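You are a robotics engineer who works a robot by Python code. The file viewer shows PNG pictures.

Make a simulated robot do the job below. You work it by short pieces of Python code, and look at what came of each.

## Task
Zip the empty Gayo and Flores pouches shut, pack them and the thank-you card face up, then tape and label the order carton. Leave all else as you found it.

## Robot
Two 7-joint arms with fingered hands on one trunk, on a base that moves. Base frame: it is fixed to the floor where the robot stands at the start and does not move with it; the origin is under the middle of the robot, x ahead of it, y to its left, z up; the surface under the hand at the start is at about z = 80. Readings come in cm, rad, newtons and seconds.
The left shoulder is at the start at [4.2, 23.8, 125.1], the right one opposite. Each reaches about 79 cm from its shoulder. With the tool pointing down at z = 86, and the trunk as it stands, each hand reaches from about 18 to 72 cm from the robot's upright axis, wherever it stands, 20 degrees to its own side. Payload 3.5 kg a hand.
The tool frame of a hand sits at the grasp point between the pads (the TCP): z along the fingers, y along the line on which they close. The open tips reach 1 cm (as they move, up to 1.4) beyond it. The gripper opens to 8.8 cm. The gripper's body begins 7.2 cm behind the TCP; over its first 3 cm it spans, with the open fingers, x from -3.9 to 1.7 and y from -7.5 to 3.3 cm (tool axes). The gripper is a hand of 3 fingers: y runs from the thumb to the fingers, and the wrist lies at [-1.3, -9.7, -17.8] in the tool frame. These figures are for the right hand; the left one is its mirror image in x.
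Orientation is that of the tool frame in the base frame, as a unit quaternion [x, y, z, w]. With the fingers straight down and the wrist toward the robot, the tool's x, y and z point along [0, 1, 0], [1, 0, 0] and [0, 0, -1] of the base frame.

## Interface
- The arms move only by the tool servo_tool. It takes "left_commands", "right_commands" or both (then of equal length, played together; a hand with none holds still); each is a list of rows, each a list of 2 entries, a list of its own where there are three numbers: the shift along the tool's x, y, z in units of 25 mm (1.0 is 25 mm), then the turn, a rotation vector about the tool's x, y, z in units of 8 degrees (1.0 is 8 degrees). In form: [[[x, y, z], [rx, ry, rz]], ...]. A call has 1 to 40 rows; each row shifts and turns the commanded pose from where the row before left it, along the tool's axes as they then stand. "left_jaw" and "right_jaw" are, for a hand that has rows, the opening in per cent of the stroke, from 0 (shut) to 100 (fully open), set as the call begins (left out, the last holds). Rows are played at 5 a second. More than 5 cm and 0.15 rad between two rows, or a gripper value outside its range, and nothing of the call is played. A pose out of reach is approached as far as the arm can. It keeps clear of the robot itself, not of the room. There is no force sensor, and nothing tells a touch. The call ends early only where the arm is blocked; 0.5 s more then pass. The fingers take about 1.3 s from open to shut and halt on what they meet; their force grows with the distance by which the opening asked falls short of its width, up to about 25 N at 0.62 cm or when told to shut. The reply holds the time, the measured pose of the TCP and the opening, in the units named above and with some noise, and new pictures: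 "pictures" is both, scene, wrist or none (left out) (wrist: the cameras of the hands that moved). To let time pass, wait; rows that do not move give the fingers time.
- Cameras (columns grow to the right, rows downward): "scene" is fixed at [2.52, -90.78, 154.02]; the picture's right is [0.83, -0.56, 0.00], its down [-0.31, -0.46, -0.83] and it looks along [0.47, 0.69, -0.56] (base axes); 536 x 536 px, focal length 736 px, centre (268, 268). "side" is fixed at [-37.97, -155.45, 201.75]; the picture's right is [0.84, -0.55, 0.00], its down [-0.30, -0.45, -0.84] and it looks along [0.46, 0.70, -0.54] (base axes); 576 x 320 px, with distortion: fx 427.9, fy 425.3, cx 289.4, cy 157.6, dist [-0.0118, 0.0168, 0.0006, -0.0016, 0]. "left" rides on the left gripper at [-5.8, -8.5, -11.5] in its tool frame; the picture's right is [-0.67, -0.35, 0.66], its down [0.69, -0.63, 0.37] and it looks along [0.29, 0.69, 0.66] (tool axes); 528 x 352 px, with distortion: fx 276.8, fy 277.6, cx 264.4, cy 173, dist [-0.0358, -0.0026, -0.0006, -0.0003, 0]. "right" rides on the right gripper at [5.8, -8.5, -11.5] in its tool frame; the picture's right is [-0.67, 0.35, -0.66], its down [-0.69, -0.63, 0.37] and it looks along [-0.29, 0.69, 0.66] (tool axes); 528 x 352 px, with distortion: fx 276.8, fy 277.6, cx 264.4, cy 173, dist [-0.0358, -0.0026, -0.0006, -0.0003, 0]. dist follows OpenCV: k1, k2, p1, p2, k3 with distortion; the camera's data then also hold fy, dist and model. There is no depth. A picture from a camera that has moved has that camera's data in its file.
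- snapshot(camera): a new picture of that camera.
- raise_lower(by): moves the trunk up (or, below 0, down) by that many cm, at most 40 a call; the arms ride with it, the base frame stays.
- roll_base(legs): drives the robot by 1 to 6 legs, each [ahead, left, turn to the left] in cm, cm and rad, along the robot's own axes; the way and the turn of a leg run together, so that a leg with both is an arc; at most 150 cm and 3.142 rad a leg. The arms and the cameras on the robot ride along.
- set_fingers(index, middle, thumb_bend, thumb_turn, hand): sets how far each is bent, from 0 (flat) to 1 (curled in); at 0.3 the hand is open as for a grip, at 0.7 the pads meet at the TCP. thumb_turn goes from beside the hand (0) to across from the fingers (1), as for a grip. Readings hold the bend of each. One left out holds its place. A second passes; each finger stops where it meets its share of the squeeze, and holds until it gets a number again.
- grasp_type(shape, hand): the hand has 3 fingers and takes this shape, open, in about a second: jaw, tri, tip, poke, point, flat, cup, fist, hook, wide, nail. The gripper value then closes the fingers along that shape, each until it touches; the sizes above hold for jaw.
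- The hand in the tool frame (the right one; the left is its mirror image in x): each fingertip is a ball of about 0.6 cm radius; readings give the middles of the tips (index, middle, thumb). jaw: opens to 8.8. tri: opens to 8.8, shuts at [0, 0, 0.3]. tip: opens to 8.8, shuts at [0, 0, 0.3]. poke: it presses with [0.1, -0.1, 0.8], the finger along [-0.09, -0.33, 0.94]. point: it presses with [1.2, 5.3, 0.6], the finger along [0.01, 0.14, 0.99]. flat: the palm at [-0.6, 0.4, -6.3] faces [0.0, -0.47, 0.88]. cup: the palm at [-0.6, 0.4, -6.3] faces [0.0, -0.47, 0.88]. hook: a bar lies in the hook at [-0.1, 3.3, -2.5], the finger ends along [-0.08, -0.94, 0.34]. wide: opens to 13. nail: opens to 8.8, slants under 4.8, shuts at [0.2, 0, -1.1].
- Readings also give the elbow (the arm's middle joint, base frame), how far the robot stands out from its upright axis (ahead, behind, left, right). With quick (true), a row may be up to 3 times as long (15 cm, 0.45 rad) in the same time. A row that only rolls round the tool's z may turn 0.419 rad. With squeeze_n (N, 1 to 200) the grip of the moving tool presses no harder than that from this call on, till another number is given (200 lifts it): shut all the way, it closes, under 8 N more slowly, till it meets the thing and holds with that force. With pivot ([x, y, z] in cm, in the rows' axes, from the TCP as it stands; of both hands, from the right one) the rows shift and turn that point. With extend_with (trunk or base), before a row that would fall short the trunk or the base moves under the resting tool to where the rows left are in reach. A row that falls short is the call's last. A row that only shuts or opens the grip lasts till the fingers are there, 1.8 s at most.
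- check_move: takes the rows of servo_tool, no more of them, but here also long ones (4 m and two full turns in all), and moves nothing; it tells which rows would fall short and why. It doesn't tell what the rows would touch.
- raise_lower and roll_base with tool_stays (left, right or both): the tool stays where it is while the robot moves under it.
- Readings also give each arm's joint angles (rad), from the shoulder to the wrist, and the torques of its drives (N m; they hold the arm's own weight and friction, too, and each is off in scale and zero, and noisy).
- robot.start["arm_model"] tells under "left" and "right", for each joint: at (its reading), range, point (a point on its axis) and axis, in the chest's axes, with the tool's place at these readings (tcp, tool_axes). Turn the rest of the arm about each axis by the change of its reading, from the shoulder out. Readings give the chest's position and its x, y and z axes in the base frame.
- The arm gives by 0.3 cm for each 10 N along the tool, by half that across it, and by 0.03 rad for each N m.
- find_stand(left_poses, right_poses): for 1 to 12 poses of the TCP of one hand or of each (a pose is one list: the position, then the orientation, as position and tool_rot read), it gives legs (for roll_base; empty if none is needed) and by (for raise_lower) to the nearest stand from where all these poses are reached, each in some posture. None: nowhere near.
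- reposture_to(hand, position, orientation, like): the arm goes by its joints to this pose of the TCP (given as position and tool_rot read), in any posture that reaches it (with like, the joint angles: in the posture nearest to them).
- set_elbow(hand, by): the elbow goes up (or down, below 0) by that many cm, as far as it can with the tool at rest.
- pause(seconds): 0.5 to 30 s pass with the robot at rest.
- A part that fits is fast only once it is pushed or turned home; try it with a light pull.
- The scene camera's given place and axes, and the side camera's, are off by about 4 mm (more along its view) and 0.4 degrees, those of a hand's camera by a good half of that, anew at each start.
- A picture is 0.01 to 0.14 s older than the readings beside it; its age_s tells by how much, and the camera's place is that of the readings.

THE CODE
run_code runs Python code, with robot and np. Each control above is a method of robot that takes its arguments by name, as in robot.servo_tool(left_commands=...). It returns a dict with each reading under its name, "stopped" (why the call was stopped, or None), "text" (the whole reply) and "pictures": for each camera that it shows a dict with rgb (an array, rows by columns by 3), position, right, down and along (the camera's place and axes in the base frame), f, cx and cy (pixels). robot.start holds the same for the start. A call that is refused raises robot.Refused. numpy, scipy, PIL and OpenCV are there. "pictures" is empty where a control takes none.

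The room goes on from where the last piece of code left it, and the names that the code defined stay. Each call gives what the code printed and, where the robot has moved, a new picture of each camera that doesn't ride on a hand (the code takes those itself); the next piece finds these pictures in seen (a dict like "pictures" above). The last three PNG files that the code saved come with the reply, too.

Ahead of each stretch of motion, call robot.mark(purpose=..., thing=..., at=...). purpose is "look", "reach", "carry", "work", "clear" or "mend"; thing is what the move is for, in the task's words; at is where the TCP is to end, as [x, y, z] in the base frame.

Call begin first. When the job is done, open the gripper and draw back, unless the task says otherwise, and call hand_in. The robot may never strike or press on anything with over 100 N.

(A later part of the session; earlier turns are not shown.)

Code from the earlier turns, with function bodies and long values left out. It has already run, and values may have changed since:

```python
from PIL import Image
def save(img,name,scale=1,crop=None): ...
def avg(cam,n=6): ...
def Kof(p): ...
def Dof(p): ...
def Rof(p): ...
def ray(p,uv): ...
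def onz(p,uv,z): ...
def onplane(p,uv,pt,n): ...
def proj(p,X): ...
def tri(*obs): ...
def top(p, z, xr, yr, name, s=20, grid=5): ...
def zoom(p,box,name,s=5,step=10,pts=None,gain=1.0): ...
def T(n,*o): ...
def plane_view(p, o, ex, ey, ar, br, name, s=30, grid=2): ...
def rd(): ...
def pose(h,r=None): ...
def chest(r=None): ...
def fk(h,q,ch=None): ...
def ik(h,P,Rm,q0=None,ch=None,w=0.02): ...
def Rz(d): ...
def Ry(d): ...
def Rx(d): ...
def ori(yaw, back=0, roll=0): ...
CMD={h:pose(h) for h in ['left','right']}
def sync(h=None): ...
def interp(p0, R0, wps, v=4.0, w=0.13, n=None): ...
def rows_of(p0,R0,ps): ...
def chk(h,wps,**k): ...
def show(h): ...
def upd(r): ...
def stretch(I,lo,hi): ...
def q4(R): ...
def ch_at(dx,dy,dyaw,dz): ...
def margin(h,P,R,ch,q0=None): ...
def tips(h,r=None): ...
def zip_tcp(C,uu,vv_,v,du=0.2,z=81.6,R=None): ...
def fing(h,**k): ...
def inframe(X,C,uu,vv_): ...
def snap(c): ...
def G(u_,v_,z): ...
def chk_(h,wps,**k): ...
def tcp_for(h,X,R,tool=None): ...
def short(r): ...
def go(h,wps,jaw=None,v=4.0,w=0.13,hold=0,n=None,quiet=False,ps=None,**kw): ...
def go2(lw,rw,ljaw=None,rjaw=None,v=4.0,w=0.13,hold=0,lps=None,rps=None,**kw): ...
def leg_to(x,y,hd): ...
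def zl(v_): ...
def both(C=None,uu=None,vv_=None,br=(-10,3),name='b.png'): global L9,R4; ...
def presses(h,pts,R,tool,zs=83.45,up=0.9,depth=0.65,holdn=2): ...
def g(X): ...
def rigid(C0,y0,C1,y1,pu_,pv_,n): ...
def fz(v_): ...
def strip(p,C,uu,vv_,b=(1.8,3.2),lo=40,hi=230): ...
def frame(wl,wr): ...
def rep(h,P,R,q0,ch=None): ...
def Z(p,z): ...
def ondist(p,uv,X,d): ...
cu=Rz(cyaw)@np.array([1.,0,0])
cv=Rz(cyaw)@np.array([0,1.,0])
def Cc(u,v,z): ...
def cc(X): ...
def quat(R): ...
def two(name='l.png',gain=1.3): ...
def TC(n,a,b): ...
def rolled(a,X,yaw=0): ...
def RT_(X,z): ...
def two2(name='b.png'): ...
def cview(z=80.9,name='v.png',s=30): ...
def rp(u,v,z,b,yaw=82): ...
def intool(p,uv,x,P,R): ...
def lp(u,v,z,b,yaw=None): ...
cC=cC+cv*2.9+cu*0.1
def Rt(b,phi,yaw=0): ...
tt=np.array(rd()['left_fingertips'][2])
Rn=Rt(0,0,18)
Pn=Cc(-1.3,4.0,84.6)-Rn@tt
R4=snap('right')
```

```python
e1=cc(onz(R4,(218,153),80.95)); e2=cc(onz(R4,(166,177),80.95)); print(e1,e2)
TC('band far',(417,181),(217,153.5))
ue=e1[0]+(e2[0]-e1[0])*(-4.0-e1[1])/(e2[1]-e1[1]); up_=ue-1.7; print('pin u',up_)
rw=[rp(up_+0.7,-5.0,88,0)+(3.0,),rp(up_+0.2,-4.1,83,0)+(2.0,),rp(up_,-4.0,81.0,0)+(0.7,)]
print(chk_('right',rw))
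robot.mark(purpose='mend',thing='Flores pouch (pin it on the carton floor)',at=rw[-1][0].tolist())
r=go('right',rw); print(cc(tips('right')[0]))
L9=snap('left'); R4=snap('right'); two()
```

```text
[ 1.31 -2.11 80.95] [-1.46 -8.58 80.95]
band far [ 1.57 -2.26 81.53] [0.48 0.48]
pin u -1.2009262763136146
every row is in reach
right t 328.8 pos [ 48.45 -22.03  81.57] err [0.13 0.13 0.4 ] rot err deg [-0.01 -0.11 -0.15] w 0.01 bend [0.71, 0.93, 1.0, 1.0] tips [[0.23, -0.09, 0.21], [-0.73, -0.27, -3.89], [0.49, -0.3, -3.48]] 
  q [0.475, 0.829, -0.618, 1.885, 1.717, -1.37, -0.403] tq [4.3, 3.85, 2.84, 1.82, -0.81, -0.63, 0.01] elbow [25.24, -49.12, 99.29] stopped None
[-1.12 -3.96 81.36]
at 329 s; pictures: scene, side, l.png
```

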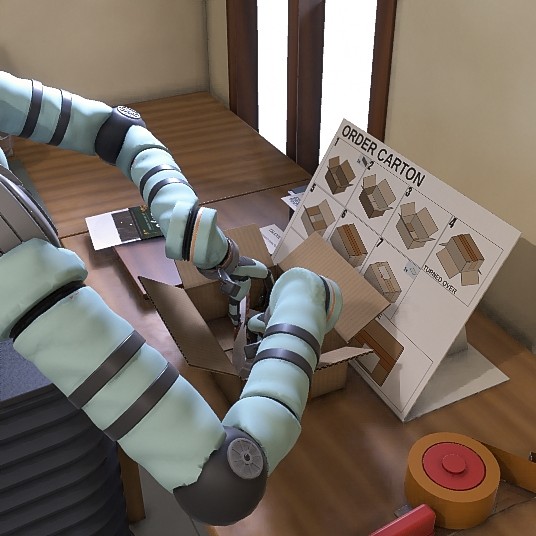

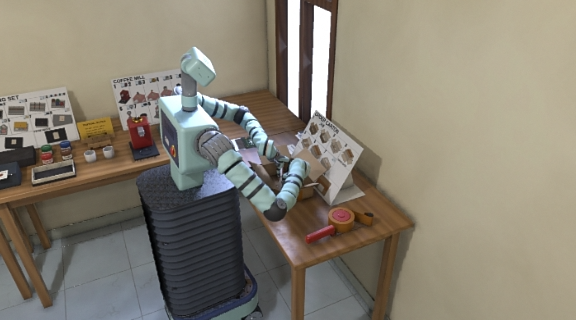

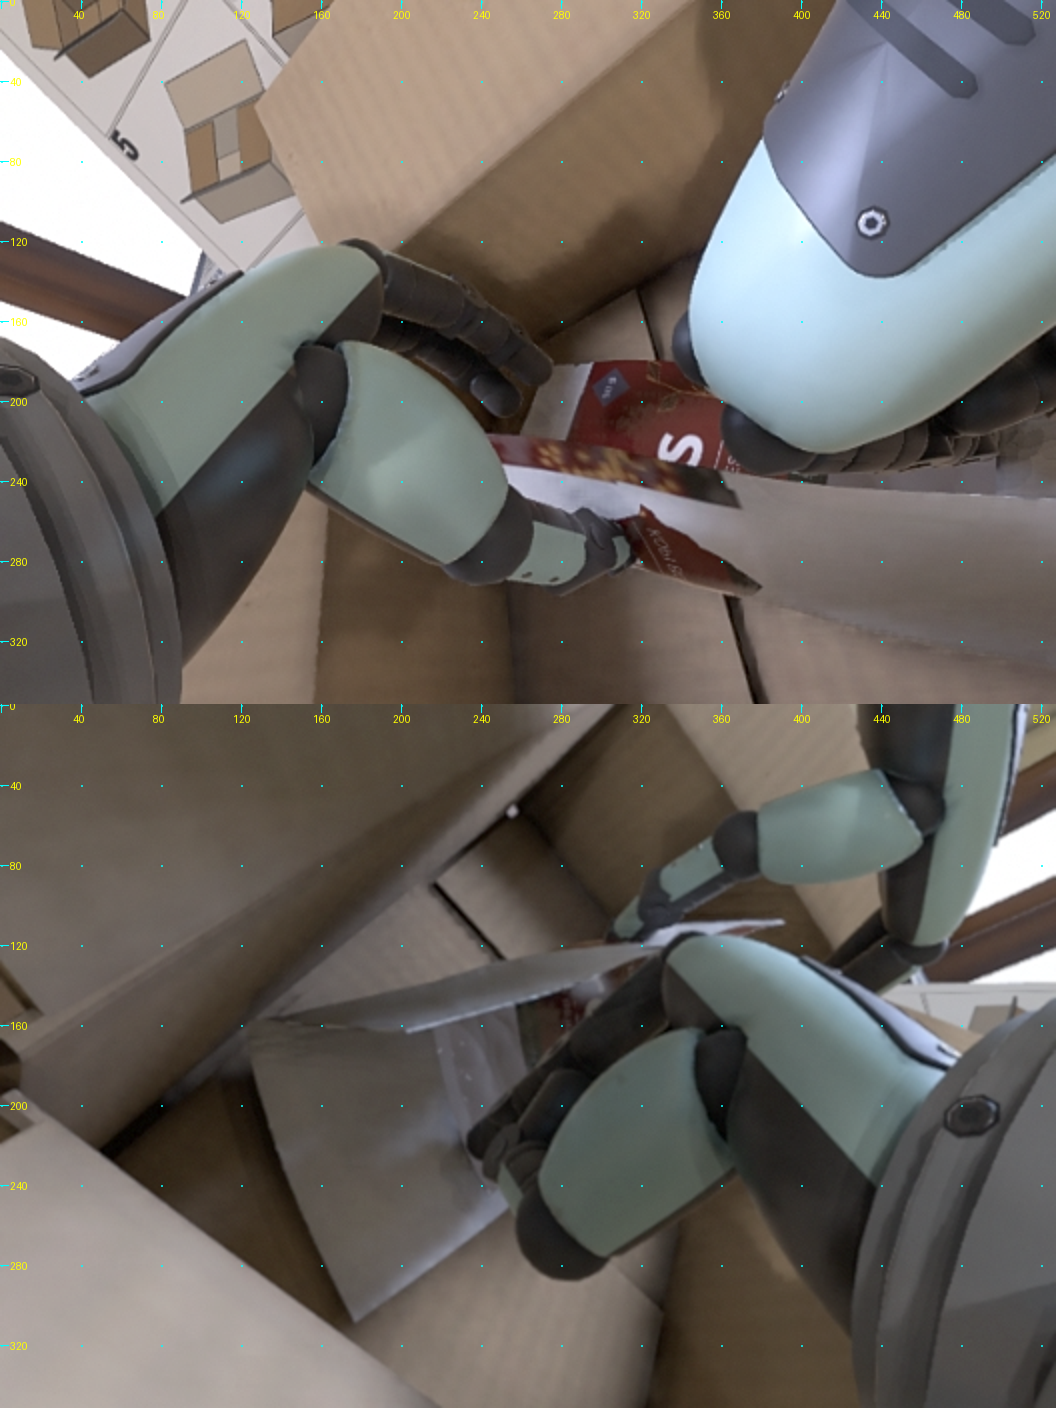

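```python
Rn=Rt(0,-12,5); Pn=Cc(-4.6,6.3,88.8)-Rn@tt
print(chk_('left',[(Pn,Rn)]))
robot.mark(purpose='mend',thing='Flores pouch (draw the left thumb out)',at=Pn.tolist())
r=go('left',[(Pn,Rn,0.7)],hold=1)
L9=snap('left'); R4=snap('right'); two(); print(cc(tips('left')))
```

```text
every row is in reach
left t 331.1 pos [ 49.12 -11.52  89.16] err [-0.1  -0.    0.03] rot err deg [ 0.31  0.19 -0.09] w 4.73 bend [0.48, 0.48, 0.49, 1.0] tips [[-0.48, 3.06, 0.31], [0.87, 3.05, 0.35], [0.03, -2.96, 0.18]] 
  q [1.196, 0.443, -1.36, 2.047, 1.087, -1.941, 2.508] tq [11.21, 2.07, 5.15, 2.46, -0.25, -0.37, -0.05] elbow [45.74, 21.95, 106.99] stopped None
[[ 1.46  6.36 88.94]
 [ 1.34  7.67 88.63]
 [-4.58  6.37 88.99]]
at 331 s; pictures: scene, side, l.png
```

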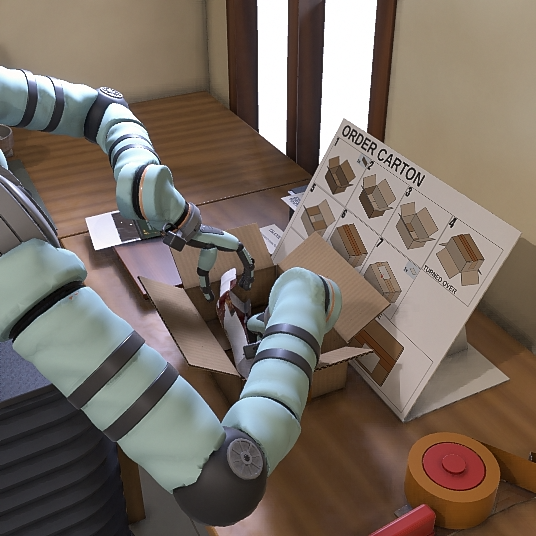

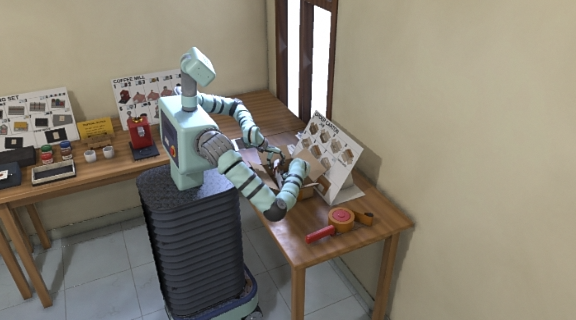

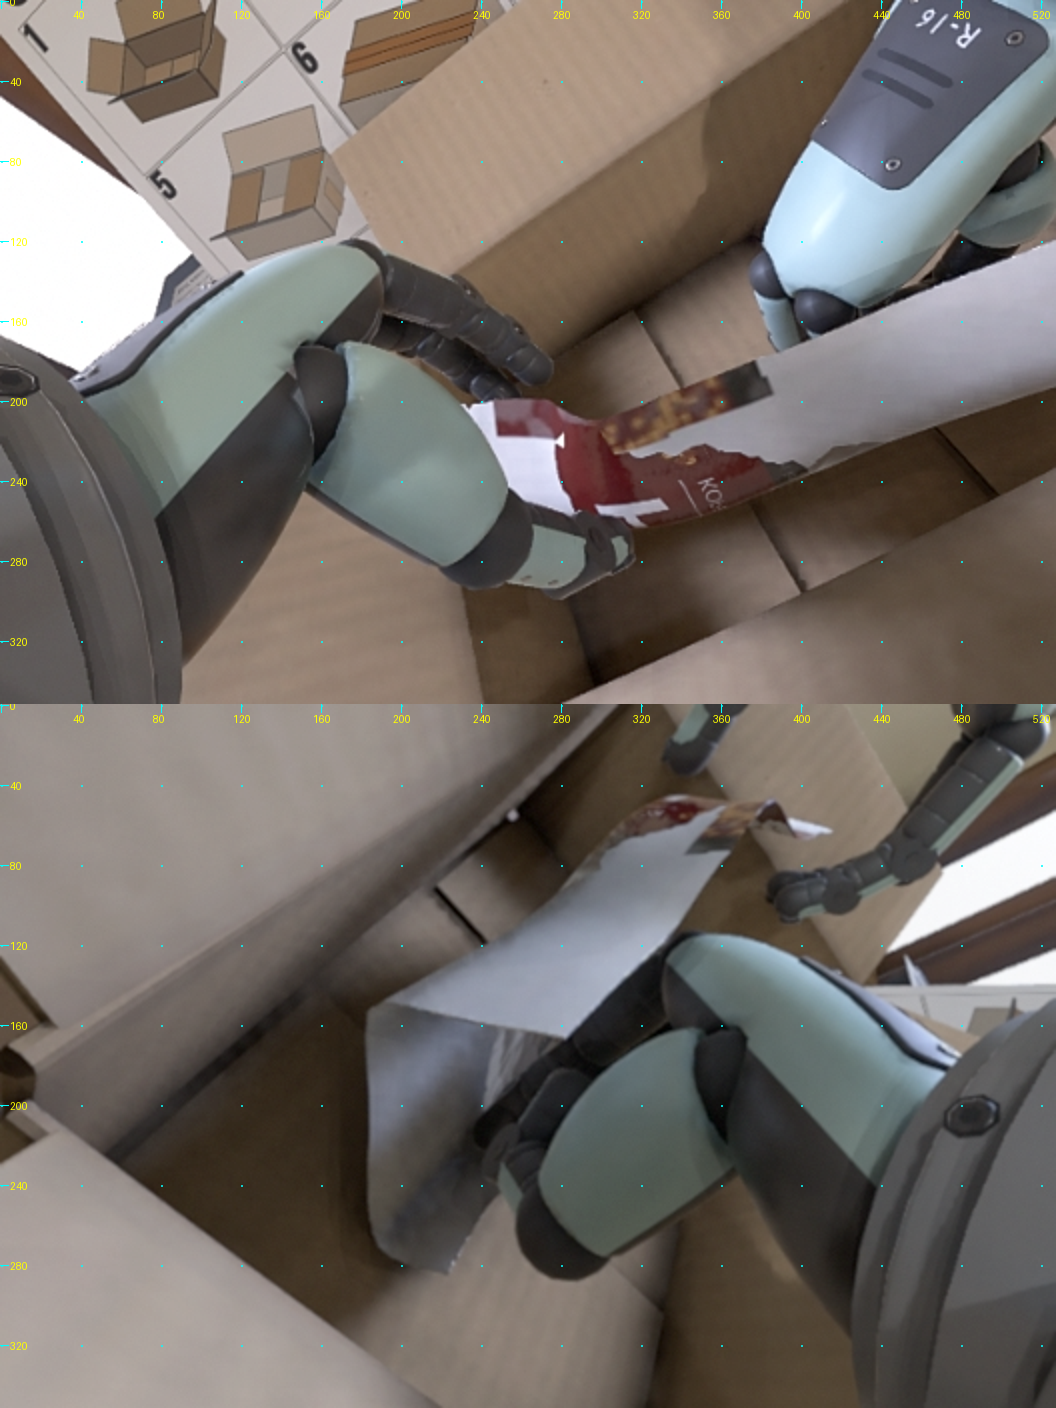

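```python
rw=[rp(-1.2,-4.0,81.22,0)+(0.3,),rp(4.2,-4.3,81.22,0)+(0.7,)]
lw=[(CMD['left'][0]+np.array([0,0,3.0]),CMD['left'][1],1.5)]
robot.mark(purpose='mend',thing='Flores pouch (slide it to the far side)',at=rw[-1][0].tolist())
r=go2(lw,rw); print(cc(tips('right')[0]))
L9=snap('left'); R4=snap('right'); two()
```

```text
left t 333.7 pos [ 49.25 -11.51  92.  ] err [ 0.03  0.01 -0.13] rot err deg [ 0.48  0.19 -0.01] w 4.72 bend [0.48, 0.48, 0.48, 1.0] tips [[-0.48, 3.06, 0.31], [0.87, 3.05, 0.35], [0.03, -2.96, 0.18]] 
  q [1.244, 0.454, -1.309, 2.086, 1.192, -2.016, 2.541] tq [11.21, 2.26, 4.92, 2.83, -0.08, -0.23, 0.0] elbow [46.33, 21.47, 108.53] stopped None
right t 333.7 pos [ 53.73 -23.17  81.37] err [ 0.1   0.01 -0.02] rot err deg [-0.23  0.02 -0.02] w 0.01 bend [0.72, 0.93, 1.0, 1.0] tips [[0.1, -0.14, 0.17], [-0.7, -0.26, -4.01], [0.49, -0.3, -3.48]] 
  q [0.6, 0.777, -0.623, 1.667, 1.806, -1.41, -0.504] tq [7.99, 4.97, 6.65, 2.76, -0.74, -0.03, -0.05] elbow [28.45, -47.37, 99.87] stopped None
[ 4.4  -4.43 81.2 ]
at 334 s; pictures: scene, side, l.png
```

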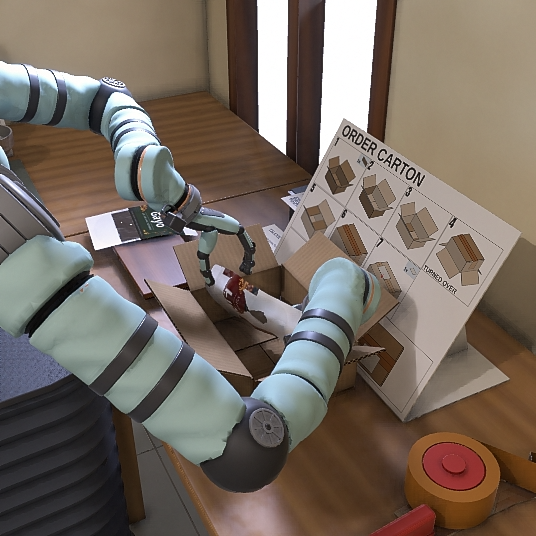

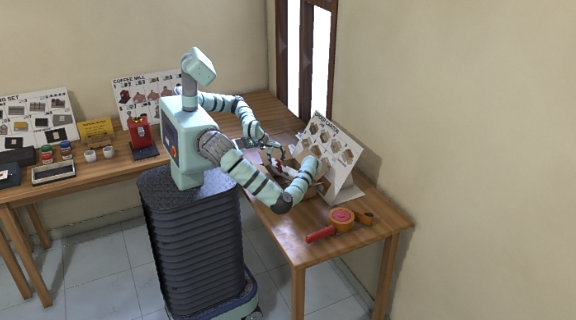

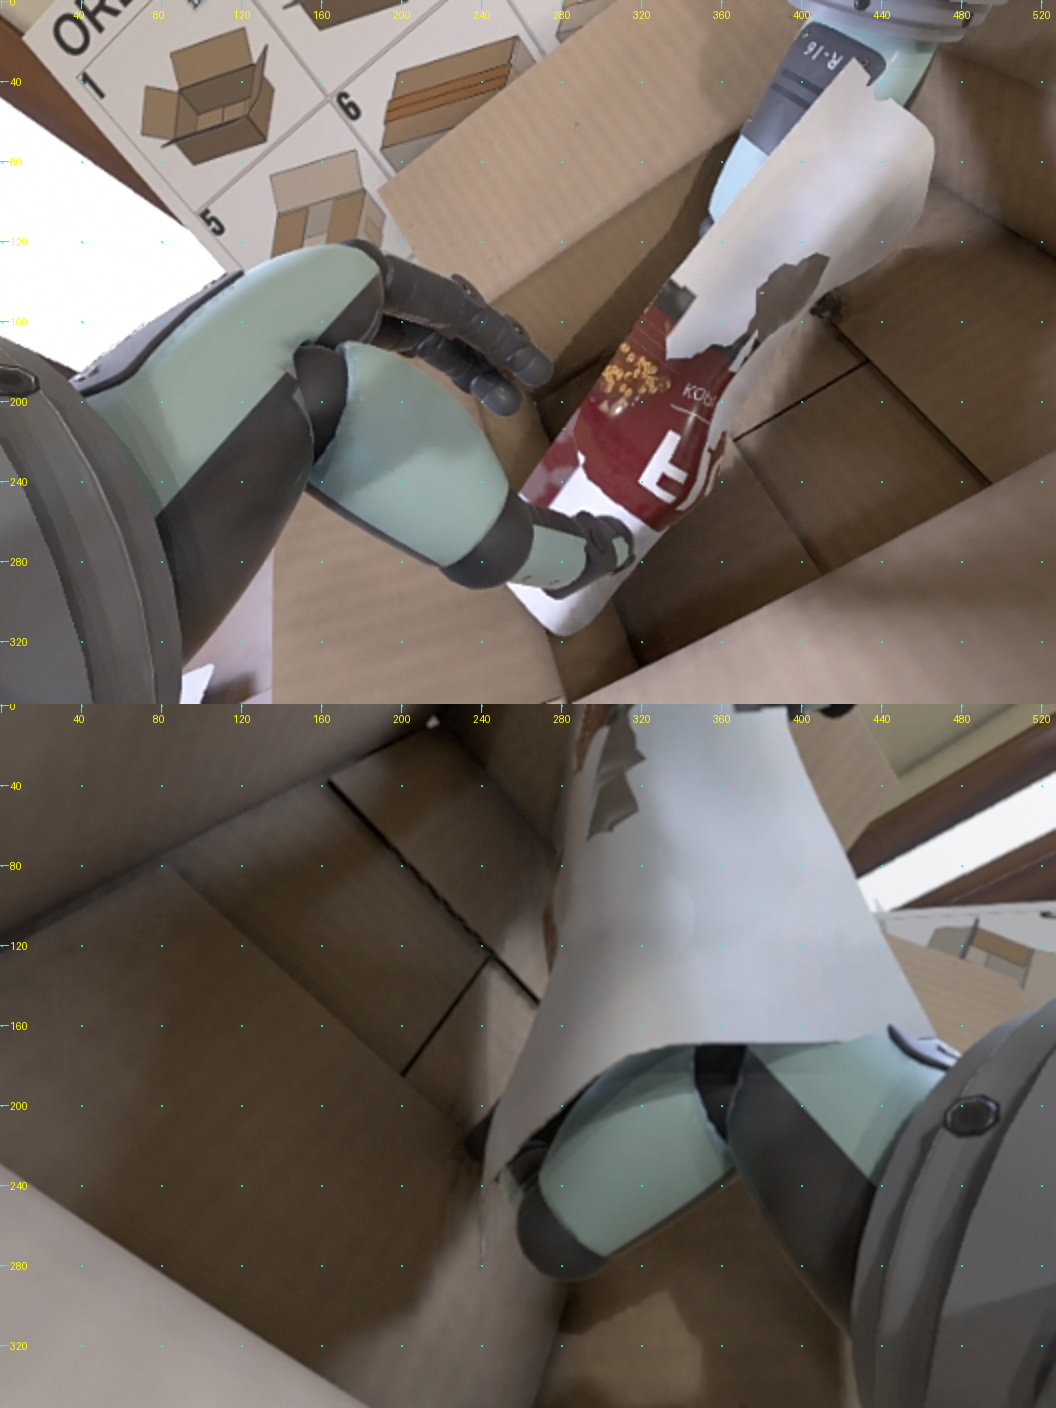

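```python
L9=snap('left'); R4=snap('right'); S=snap('scene')
J=Image.new('RGB',(1500,1500)); J.paste(zoom(L9,(330,20,480,200),None,s=5,gain=1.6,step=10,pts=tips('right')),(0,0)); J.paste(zoom(R4,(180,150,330,330),None,s=5,gain=1.6,step=10,pts=tips('right')),(750,0)); J.paste(zoom(S,(140,220,440,420),None,s=3,gain=1.3,step=20,pts=tips('right')),(0,900)); J.save('b.png')
two(gain=1.5)
```

```text
at 337 s; pictures: b.png, l.png
```

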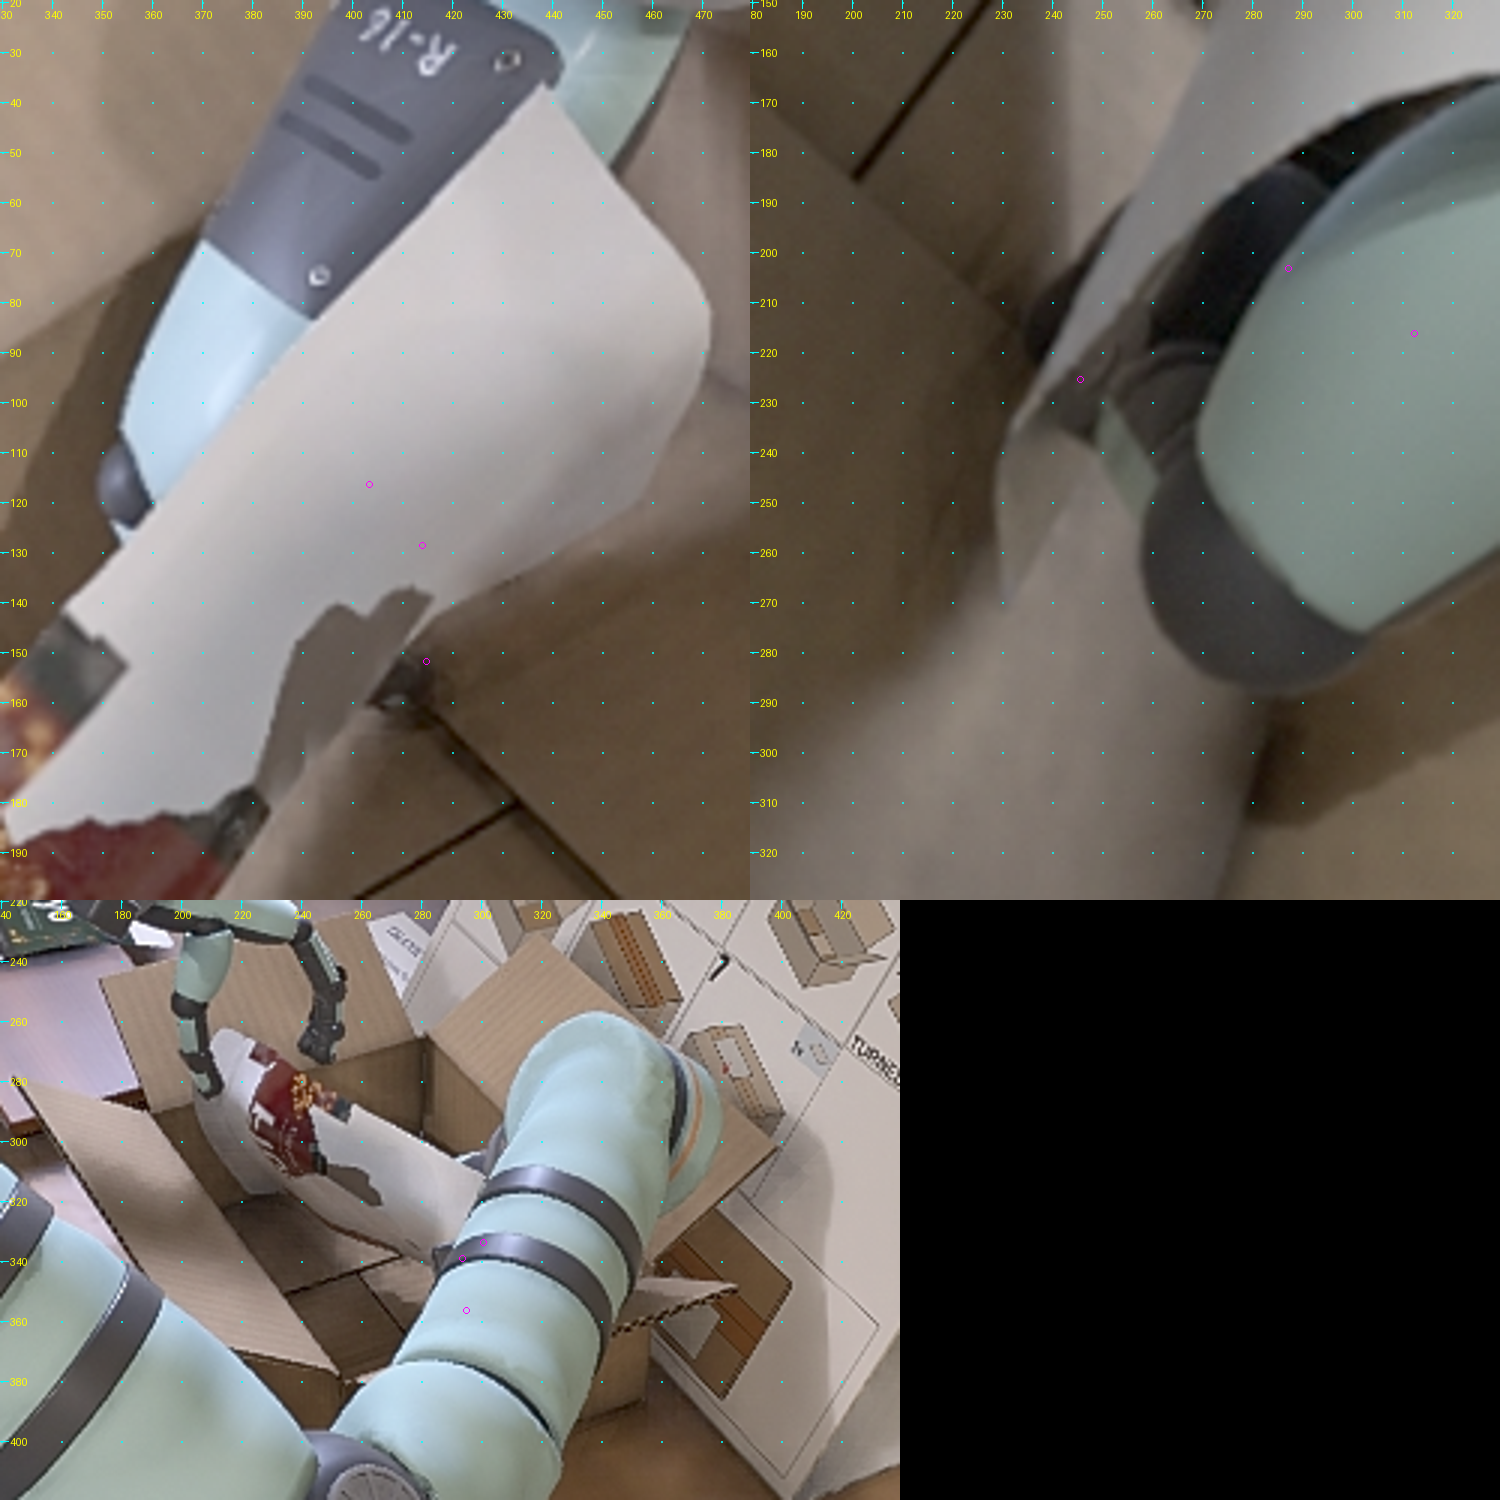

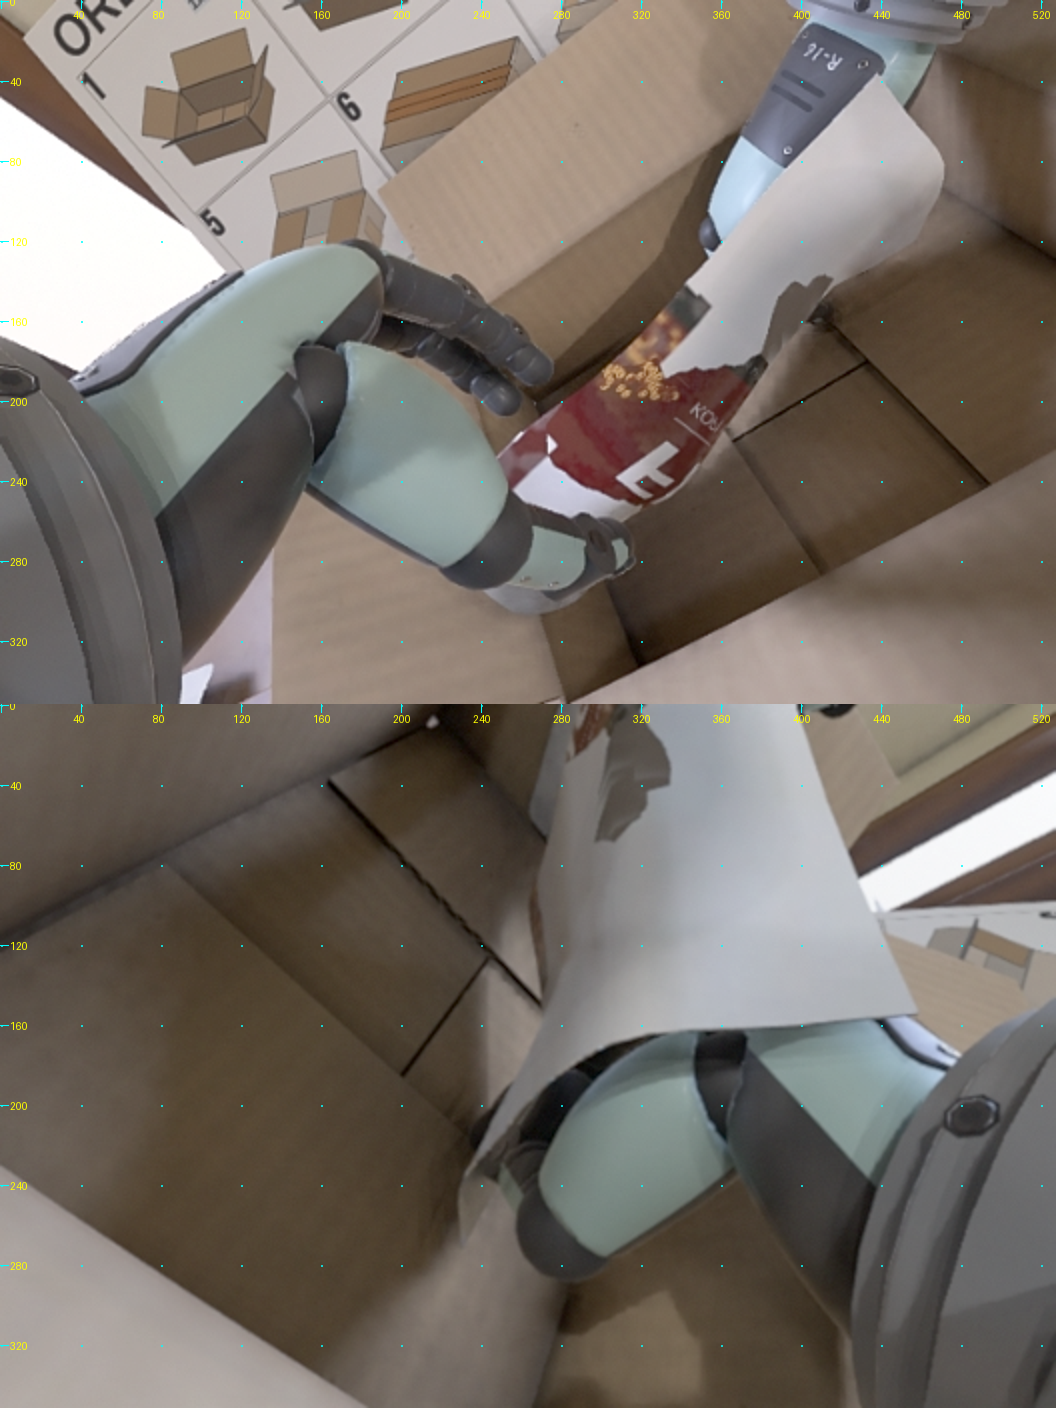

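```python
for n,p,uv,z in [('seam R',R4,(201,185),80.5),('seam L',R4,(245,126),80.5),('NL floor',R4,(215,9),80.75),('seam L',L9,(366,220),80.5),('seam R',L9,(433,181),80.5),('FL floor',L9,(268,201),80.75),('R flap near end',R4,(82,80),80.7),('L flap near end',R4,(163,38),80.7)]: print(n,cc(onz(p,uv,z)).round(2))
TC('bottom top corner',(438,36),(457,153)); T('zip top corner',(L9,(240,290)),(S,(212,262))); X=T('band',(L9,(342,142)),(S,(256,287))); print(cc(X))
print(cc(tips('left')))
```

```text
seam R [ 1.22 -3.96 80.5 ]
seam L [ 1.17  2.22 80.5 ]
NL floor [-6.54  9.2  80.75]
seam L [ 1.47  2.46 80.5 ]
seam R [ 1.47 -3.99 80.5 ]
FL floor [ 9.06 10.31 80.75]
R flap near end [-6.25 -4.3  80.7 ]
L flap near end [-6.3   2.06 80.7 ]
bottom top corner [ 3.3  -6.69 92.08] [0.17 0.17]
zip top corner [48.27 -7.82 91.44] [0.57 0.57]
band [ 50.83 -17.26  91.74] [0.16 0.16]
[ 0.83  1.17 91.74]
[[ 1.59  6.4  91.78]
 [ 1.47  7.71 91.47]
 [-4.45  6.4  91.83]]
at 337 s; pictures: none, as the robot has not moved
```

```python
cC=cC+cu*1.3-cv*0.8
L9=snap('left'); R4=snap('right'); S=snap('scene')
J=Image.new('RGB',(1500,1000)); J.paste(zoom(L9,(220,120,400,320),None,s=4,gain=1.3,step=20),(0,0)); J.paste(zoom(S,(185,240,315,360),None,s=6,gain=1.3,step=10),(720,0)); J.save('b.png')
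print(cc(tips('left')),cc(tips('right')))
```

```text
[[ 0.29  7.2  91.78]
 [ 0.17  8.51 91.47]
 [-5.75  7.2  91.83]] [[ 3.1  -3.63 81.2 ]
 [ 3.9  -3.74 85.38]
 [ 2.71 -3.78 84.85]]
at 339 s; pictures: b.png
```

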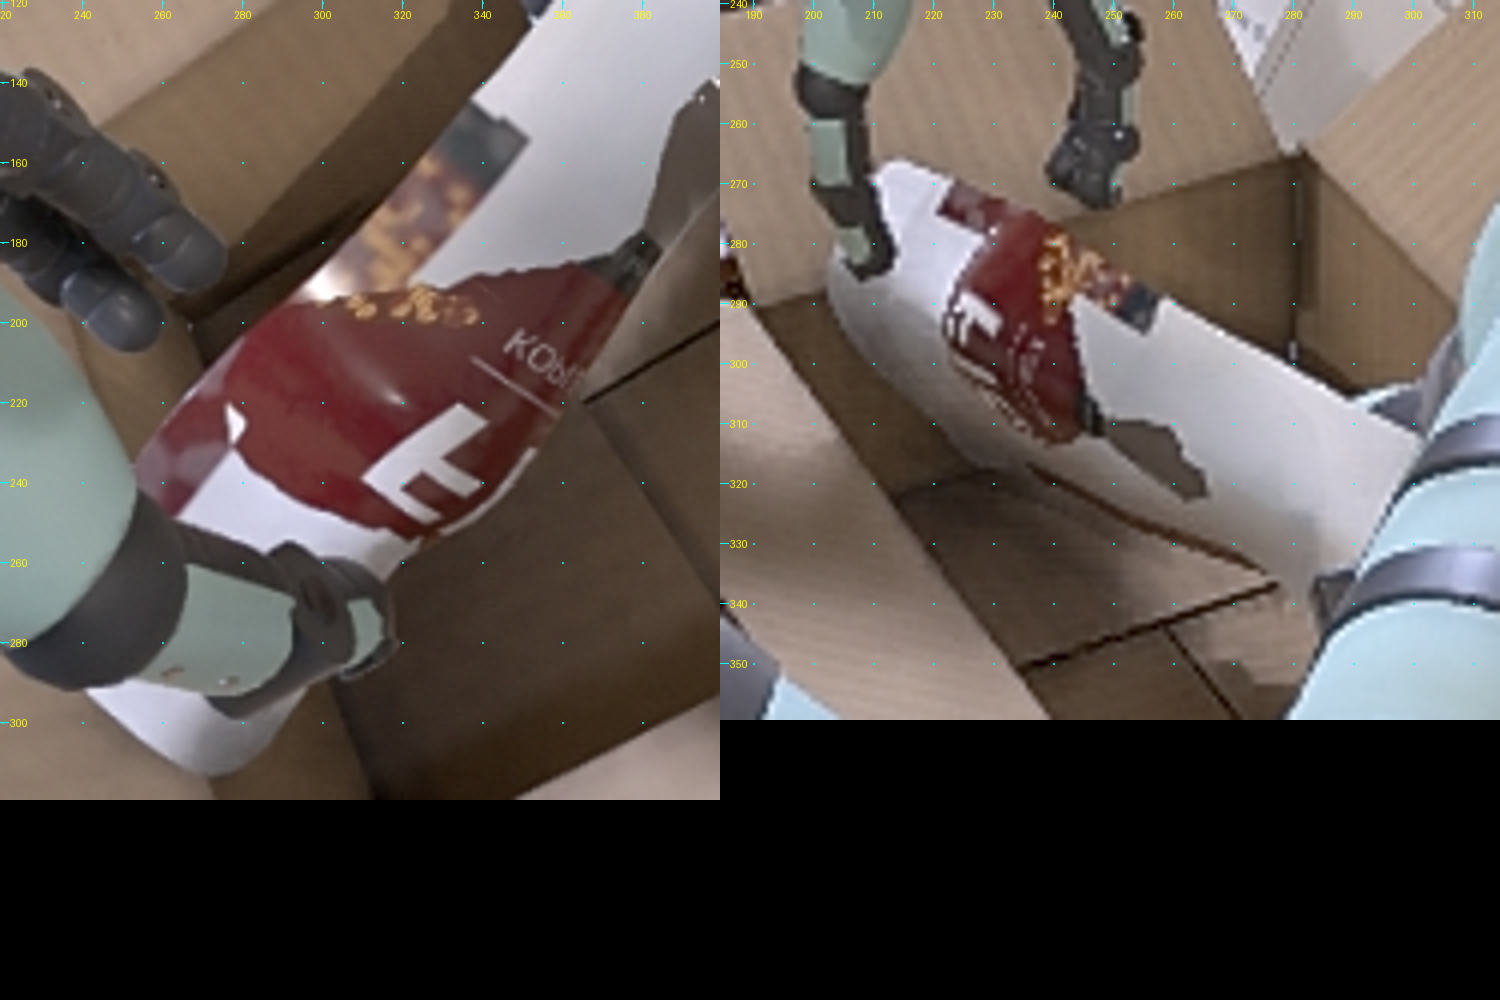

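```python
for n,a,b in [('band top',(337,144),(257,288)),('band in',(351.5,154.5),(255,294.5)),('notch',(278,225),(230,277.5)),('F top',(311,239),(224,289)),('F bot',(338,222),(230,293.5)),('band belly',(381,181),(246,309)),('zip belly',(272,312),(202.5,286))]:
    X,e=tri((L9,a),(S,b)); print(n,cc(X).round(1),e)
print('low edge', cc(onz(S,(228,317),80.3)).round(1), cc(onz(S,(255,328),80.3)).round(1), cc(onz(S,(277,336),80.3)).round(1))
zoom(R4,(0,0,528,352),'l.png',s=2,gain=1.5,step=40)
```

```text
band top [-0.1  2.2 91.4] [0.22 0.22]
band in [-0.7  1.8 90.5] [0.17 0.17]
notch [-2.   7.9 90.2] [0.16 0.16]
F top [-3.6  6.6 89.4] [0.2 0.2]
F bot [-3.5  4.7 89.7] [0.08 0.08]
band belly [-2.4  1.3 88.9] [0.24 0.24]
zip belly [-5.4 11.3 87.4] [0.02 0.02]
low edge [-1.5 10.8 80.3] [ 1.2  6.2 80.3] [ 3.4  2.9 80.3]
at 339 s; pictures: l.png
```

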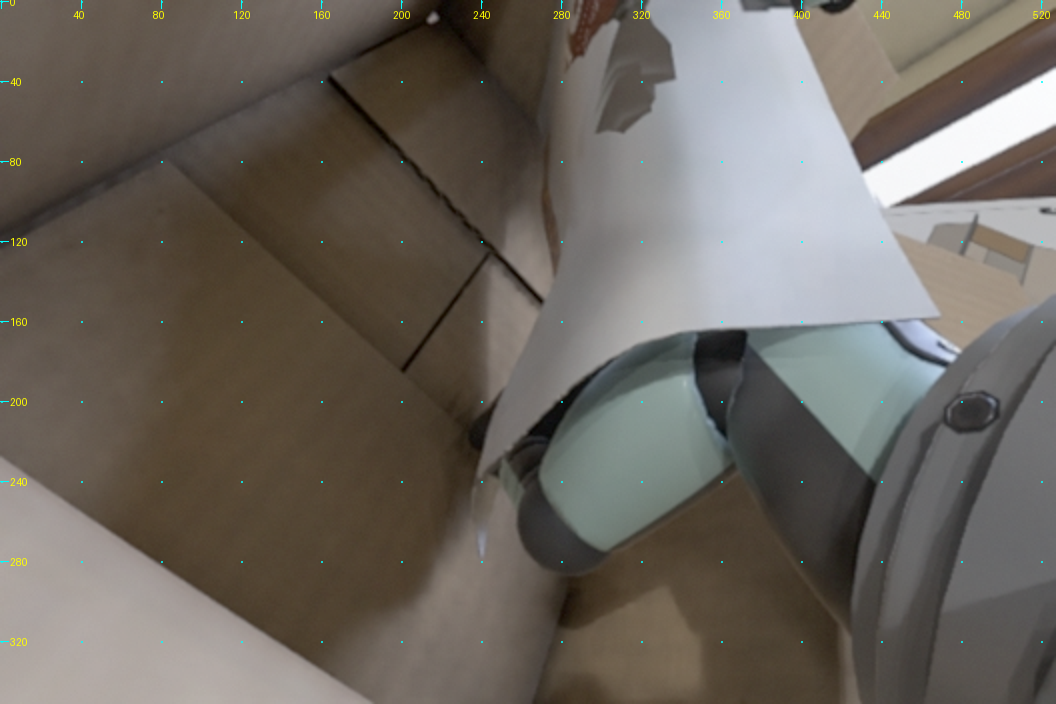

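```python
Rn=Rt(0,-8,0)
lw=[(Cc(-2.4,6.3,89.3),Rn,1.0),(Cc(3.9,5.0,89.3),Rn,0.8)]
rw=[rp(3.1,-3.7,81.6,0)+(0.2,),rp(4.9,-5.4,81.6,4,74)+(0.3,)]
print(chk_('left',lw),chk_('right',rw))
robot.mark(purpose='mend',thing='Flores pouch (square it along the far wall)',at=lw[-1][0].tolist())
r=go2(lw,rw)
L9=snap('left'); R4=snap('right'); two(gain=1.5); print(cc(tips('left')),cc(tips('right')[0]))
```

```text
every row is in reach every row is in reach
left t 345.0 pos [ 55.54 -14.86  89.22] err [-0.02 -0.01 -0.08] rot err deg [ 0.22  0.25 -0.12] w 4.84 bend [0.48, 0.48, 0.47, 1.0] tips [[-0.48, 3.06, 0.31], [0.87, 3.05, 0.35], [0.02, -3.22, 0.17]] 
  q [1.271, 0.365, -1.304, 1.751, 1.079, -1.723, 2.161] tq [11.28, 3.43, 5.34, 2.34, -0.44, -0.21, 0.05] elbow [46.35, 19.16, 108.27] stopped None
right t 345.0 pos [ 55.54 -25.39  81.75] err [ 0.19 -0.04 -0.02] rot err deg [ 0.15 -0.24 -0.09] w 0.01 bend [0.75, 0.92, 1.0, 1.0] tips [[0.36, -0.77, -0.11], [-0.62, -0.28, -3.88], [0.55, -0.19, -3.5]] 
  q [0.628, 0.805, -0.628, 1.651, 1.73, -1.389, -0.365] tq [8.54, 4.14, 6.51, 3.33, -0.08, 0.03, 0.02] elbow [29.09, -47.8, 101.11] stopped None
[[ 6.94  4.46 88.96]
 [ 6.93  5.79 88.74]
 [ 0.66  4.99 89.06]] [ 4.82 -6.15 81.91]
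at 345 s; pictures: scene, side, l.png
```

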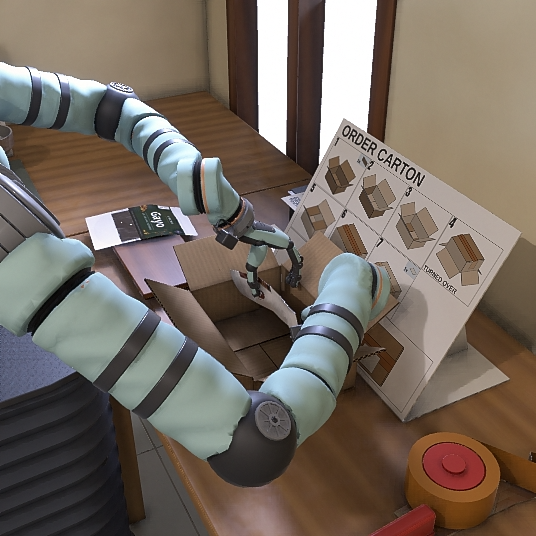

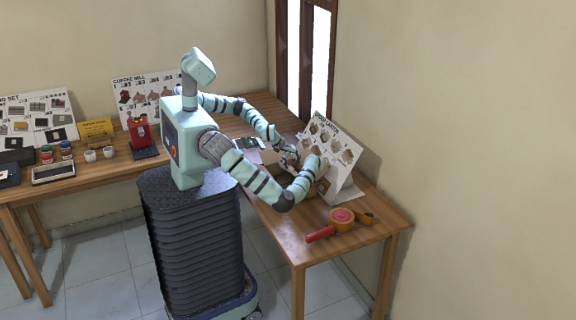

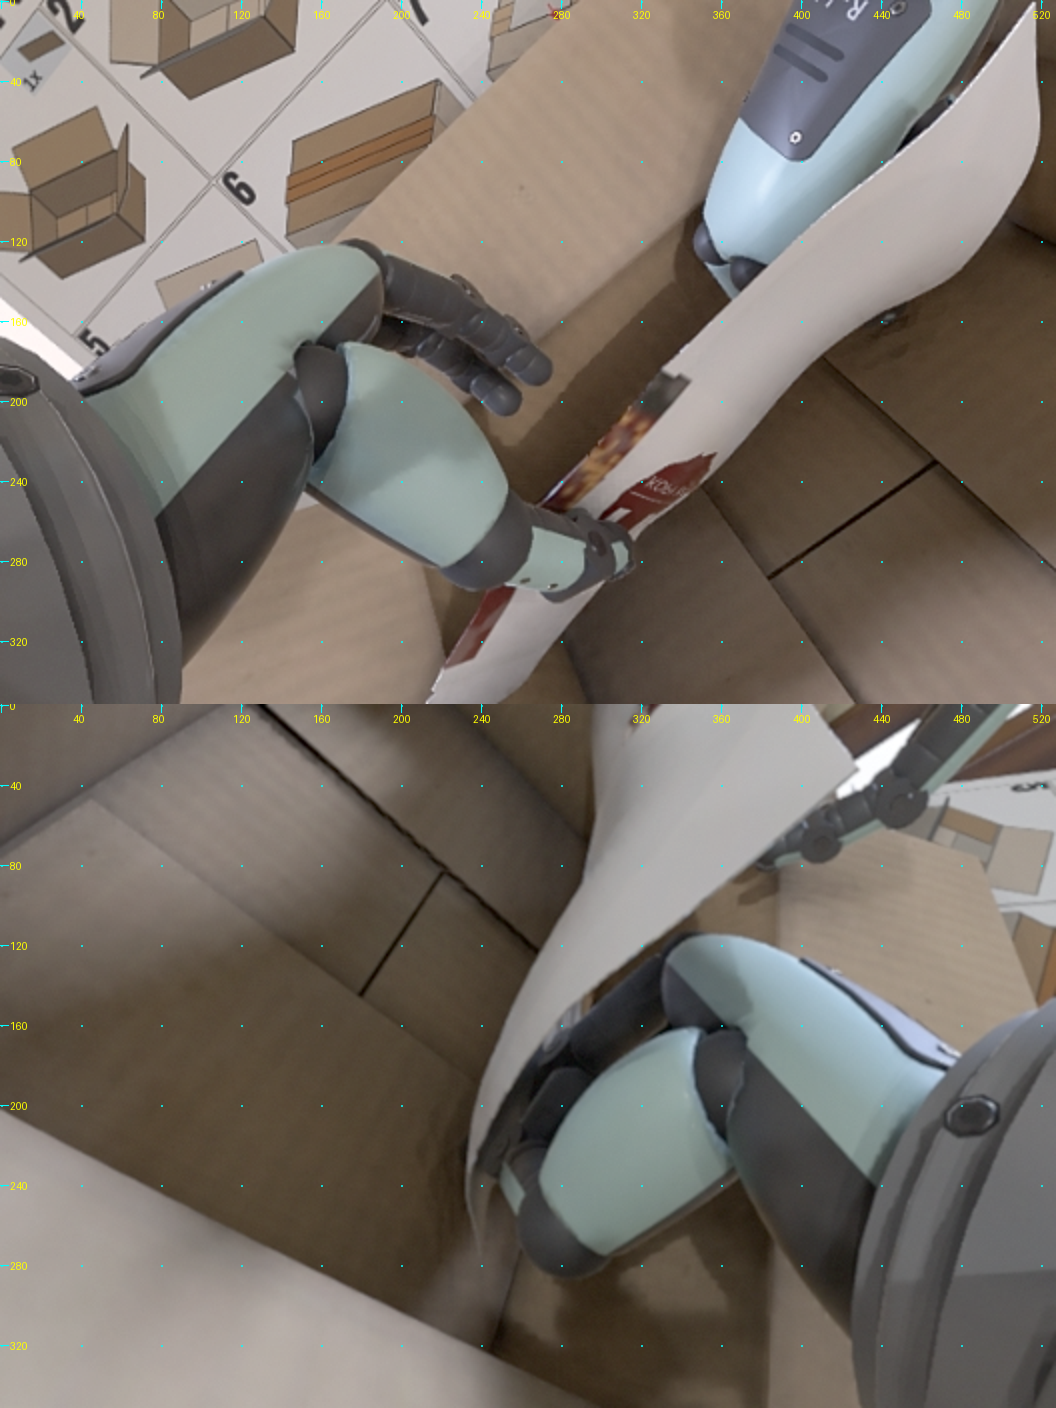

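```python
t_=np.array(rd()['left_fingertips']); tf=(t_[0]+t_[1])/2
def lp(u,v,z,b,yaw=0,phi=0):
    R_=Rt(b,phi,yaw); return (Cc(u,v,z)-R_@tf,R_)
lw=[lp(5.6,4.0,90.0,20,0,-4)+(1.2,),lp(4.4,2.5,90.0,40)+(1.2,),lp(2.0,2.2,89.4,40)+(0.9,),lp(-0.3,2.2,88.0,38)+(0.9,)]
print(chk_('left',lw))
robot.mark(purpose='mend',thing='Flores pouch (lay it face up)',at=lw[-1][0].tolist())
r=go('left',lw)
L9=snap('left'); R4=snap('right'); two(gain=1.5); print(cc(tips('left')),cc(tips('right')[0]))
```

```text
every row is in reach
left t 350.9 pos [ 48.82 -16.97  90.03] err [ 0.01 -0.01 -0.11] rot err deg [0.18 0.37 0.19] w 4.8 bend [0.48, 0.48, 0.47, 1.0] tips [[-0.48, 3.06, 0.31], [0.93, 3.06, 0.28], [-0.08, -3.11, 0.25]] 
  q [1.424, 0.18, -1.244, 1.339, 1.922, -1.897, 1.953] tq [13.11, 1.83, 5.02, 1.95, 0.47, -0.01, -0.11] elbow [46.7, 11.93, 111.32] stopped None
[[-0.29  1.52 87.89]
 [-0.28  2.93 87.91]
 [-5.09  1.9  91.77]] [ 4.99 -5.87 81.97]
at 351 s; pictures: scene, side, l.png
```

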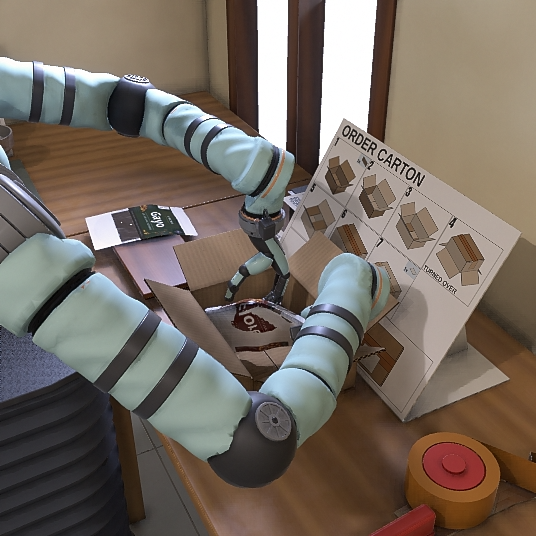

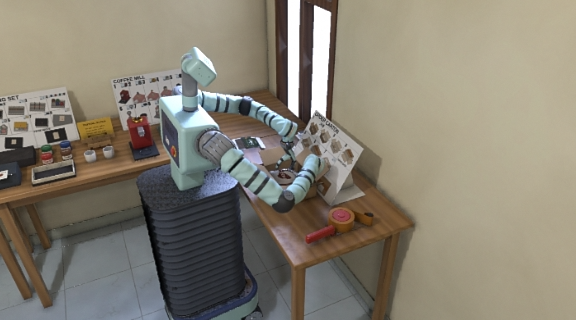

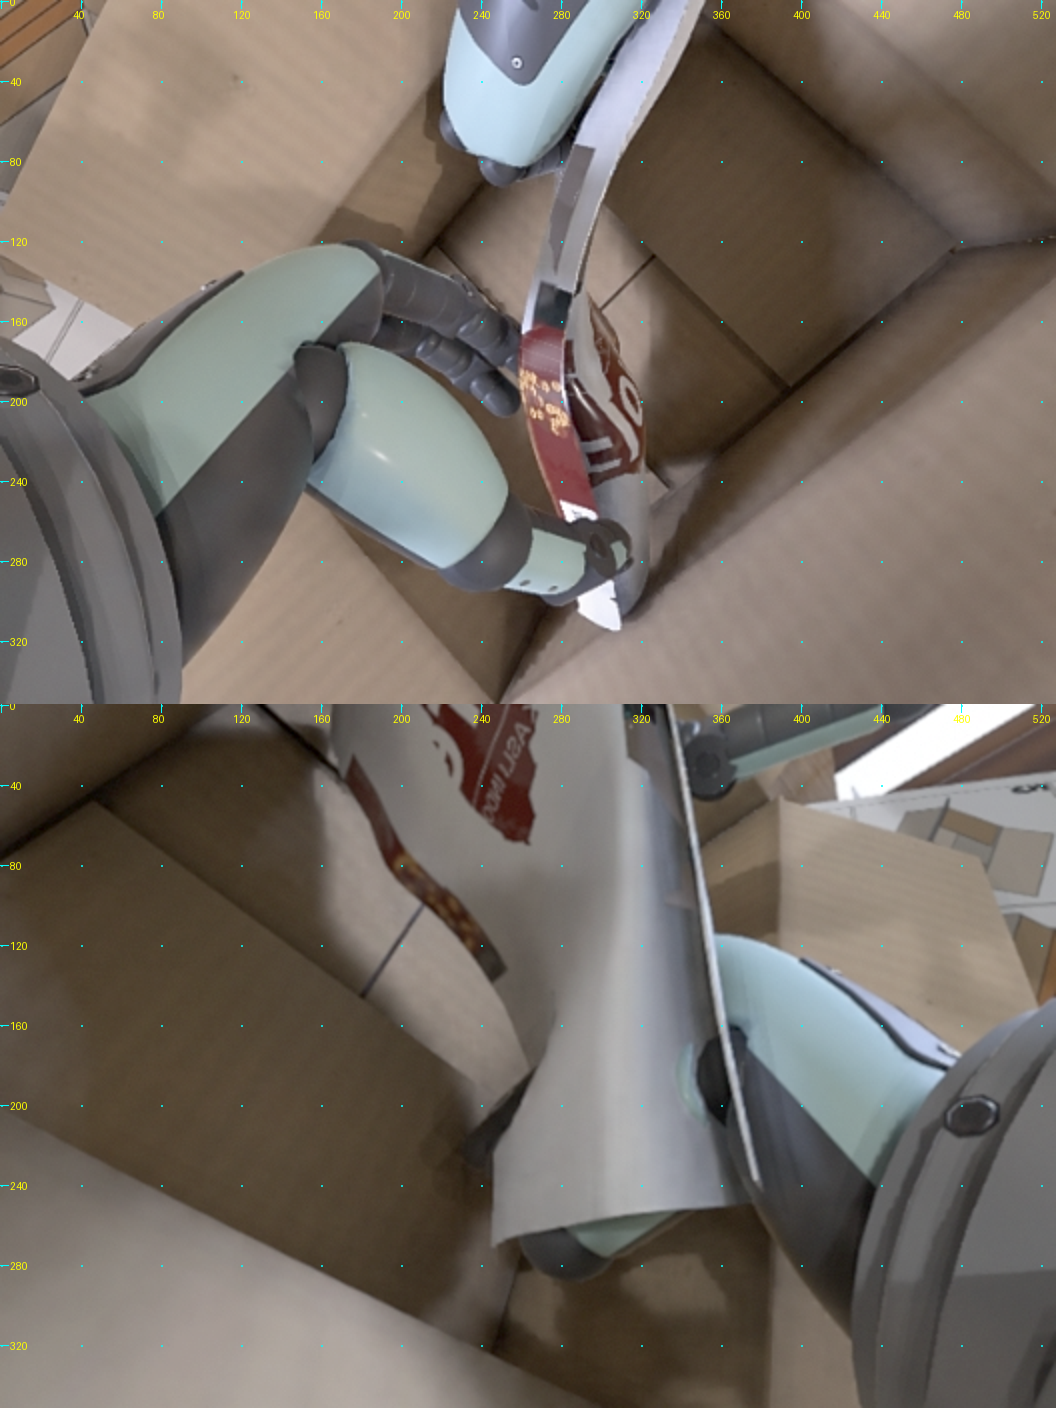

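```python
lw=[lp(3.0,4.0,89.5,36)+(1.2,),lp(2.5,6.0,94.5,25)+(2.0,)]
robot.mark(purpose='mend',thing='Flores pouch (take the left fingers off it)',at=lw[-1][0].tolist())
r=go('left',lw)
L9=snap('left'); R4=snap('right'); two(gain=1.5); print(cc(tips('left')),cc(tips('right')[0]))
```

```text
left t 353.1 pos [ 51.66 -13.44  95.87] err [-0.02  0.07 -0.22] rot err deg [-0.16  0.23  0.18] w 5.28 bend [0.48, 0.48, 0.44, 1.0] tips [[-0.48, 3.06, 0.31], [0.93, 3.06, 0.28], [0.2, -3.42, 0.32]] 
  q [1.506, 0.374, -1.222, 1.628, 1.852, -1.936, 2.089] tq [13.03, 3.03, 5.24, 0.66, -0.12, -0.05, -0.01] elbow [48.29, 16.76, 115.71] stopped None
[[ 2.48  5.39 94.29]
 [ 2.49  6.8  94.31]
 [-3.39  6.06 97.04]] [ 4.95 -6.14 81.95]
at 353 s; pictures: scene, side, l.png
```

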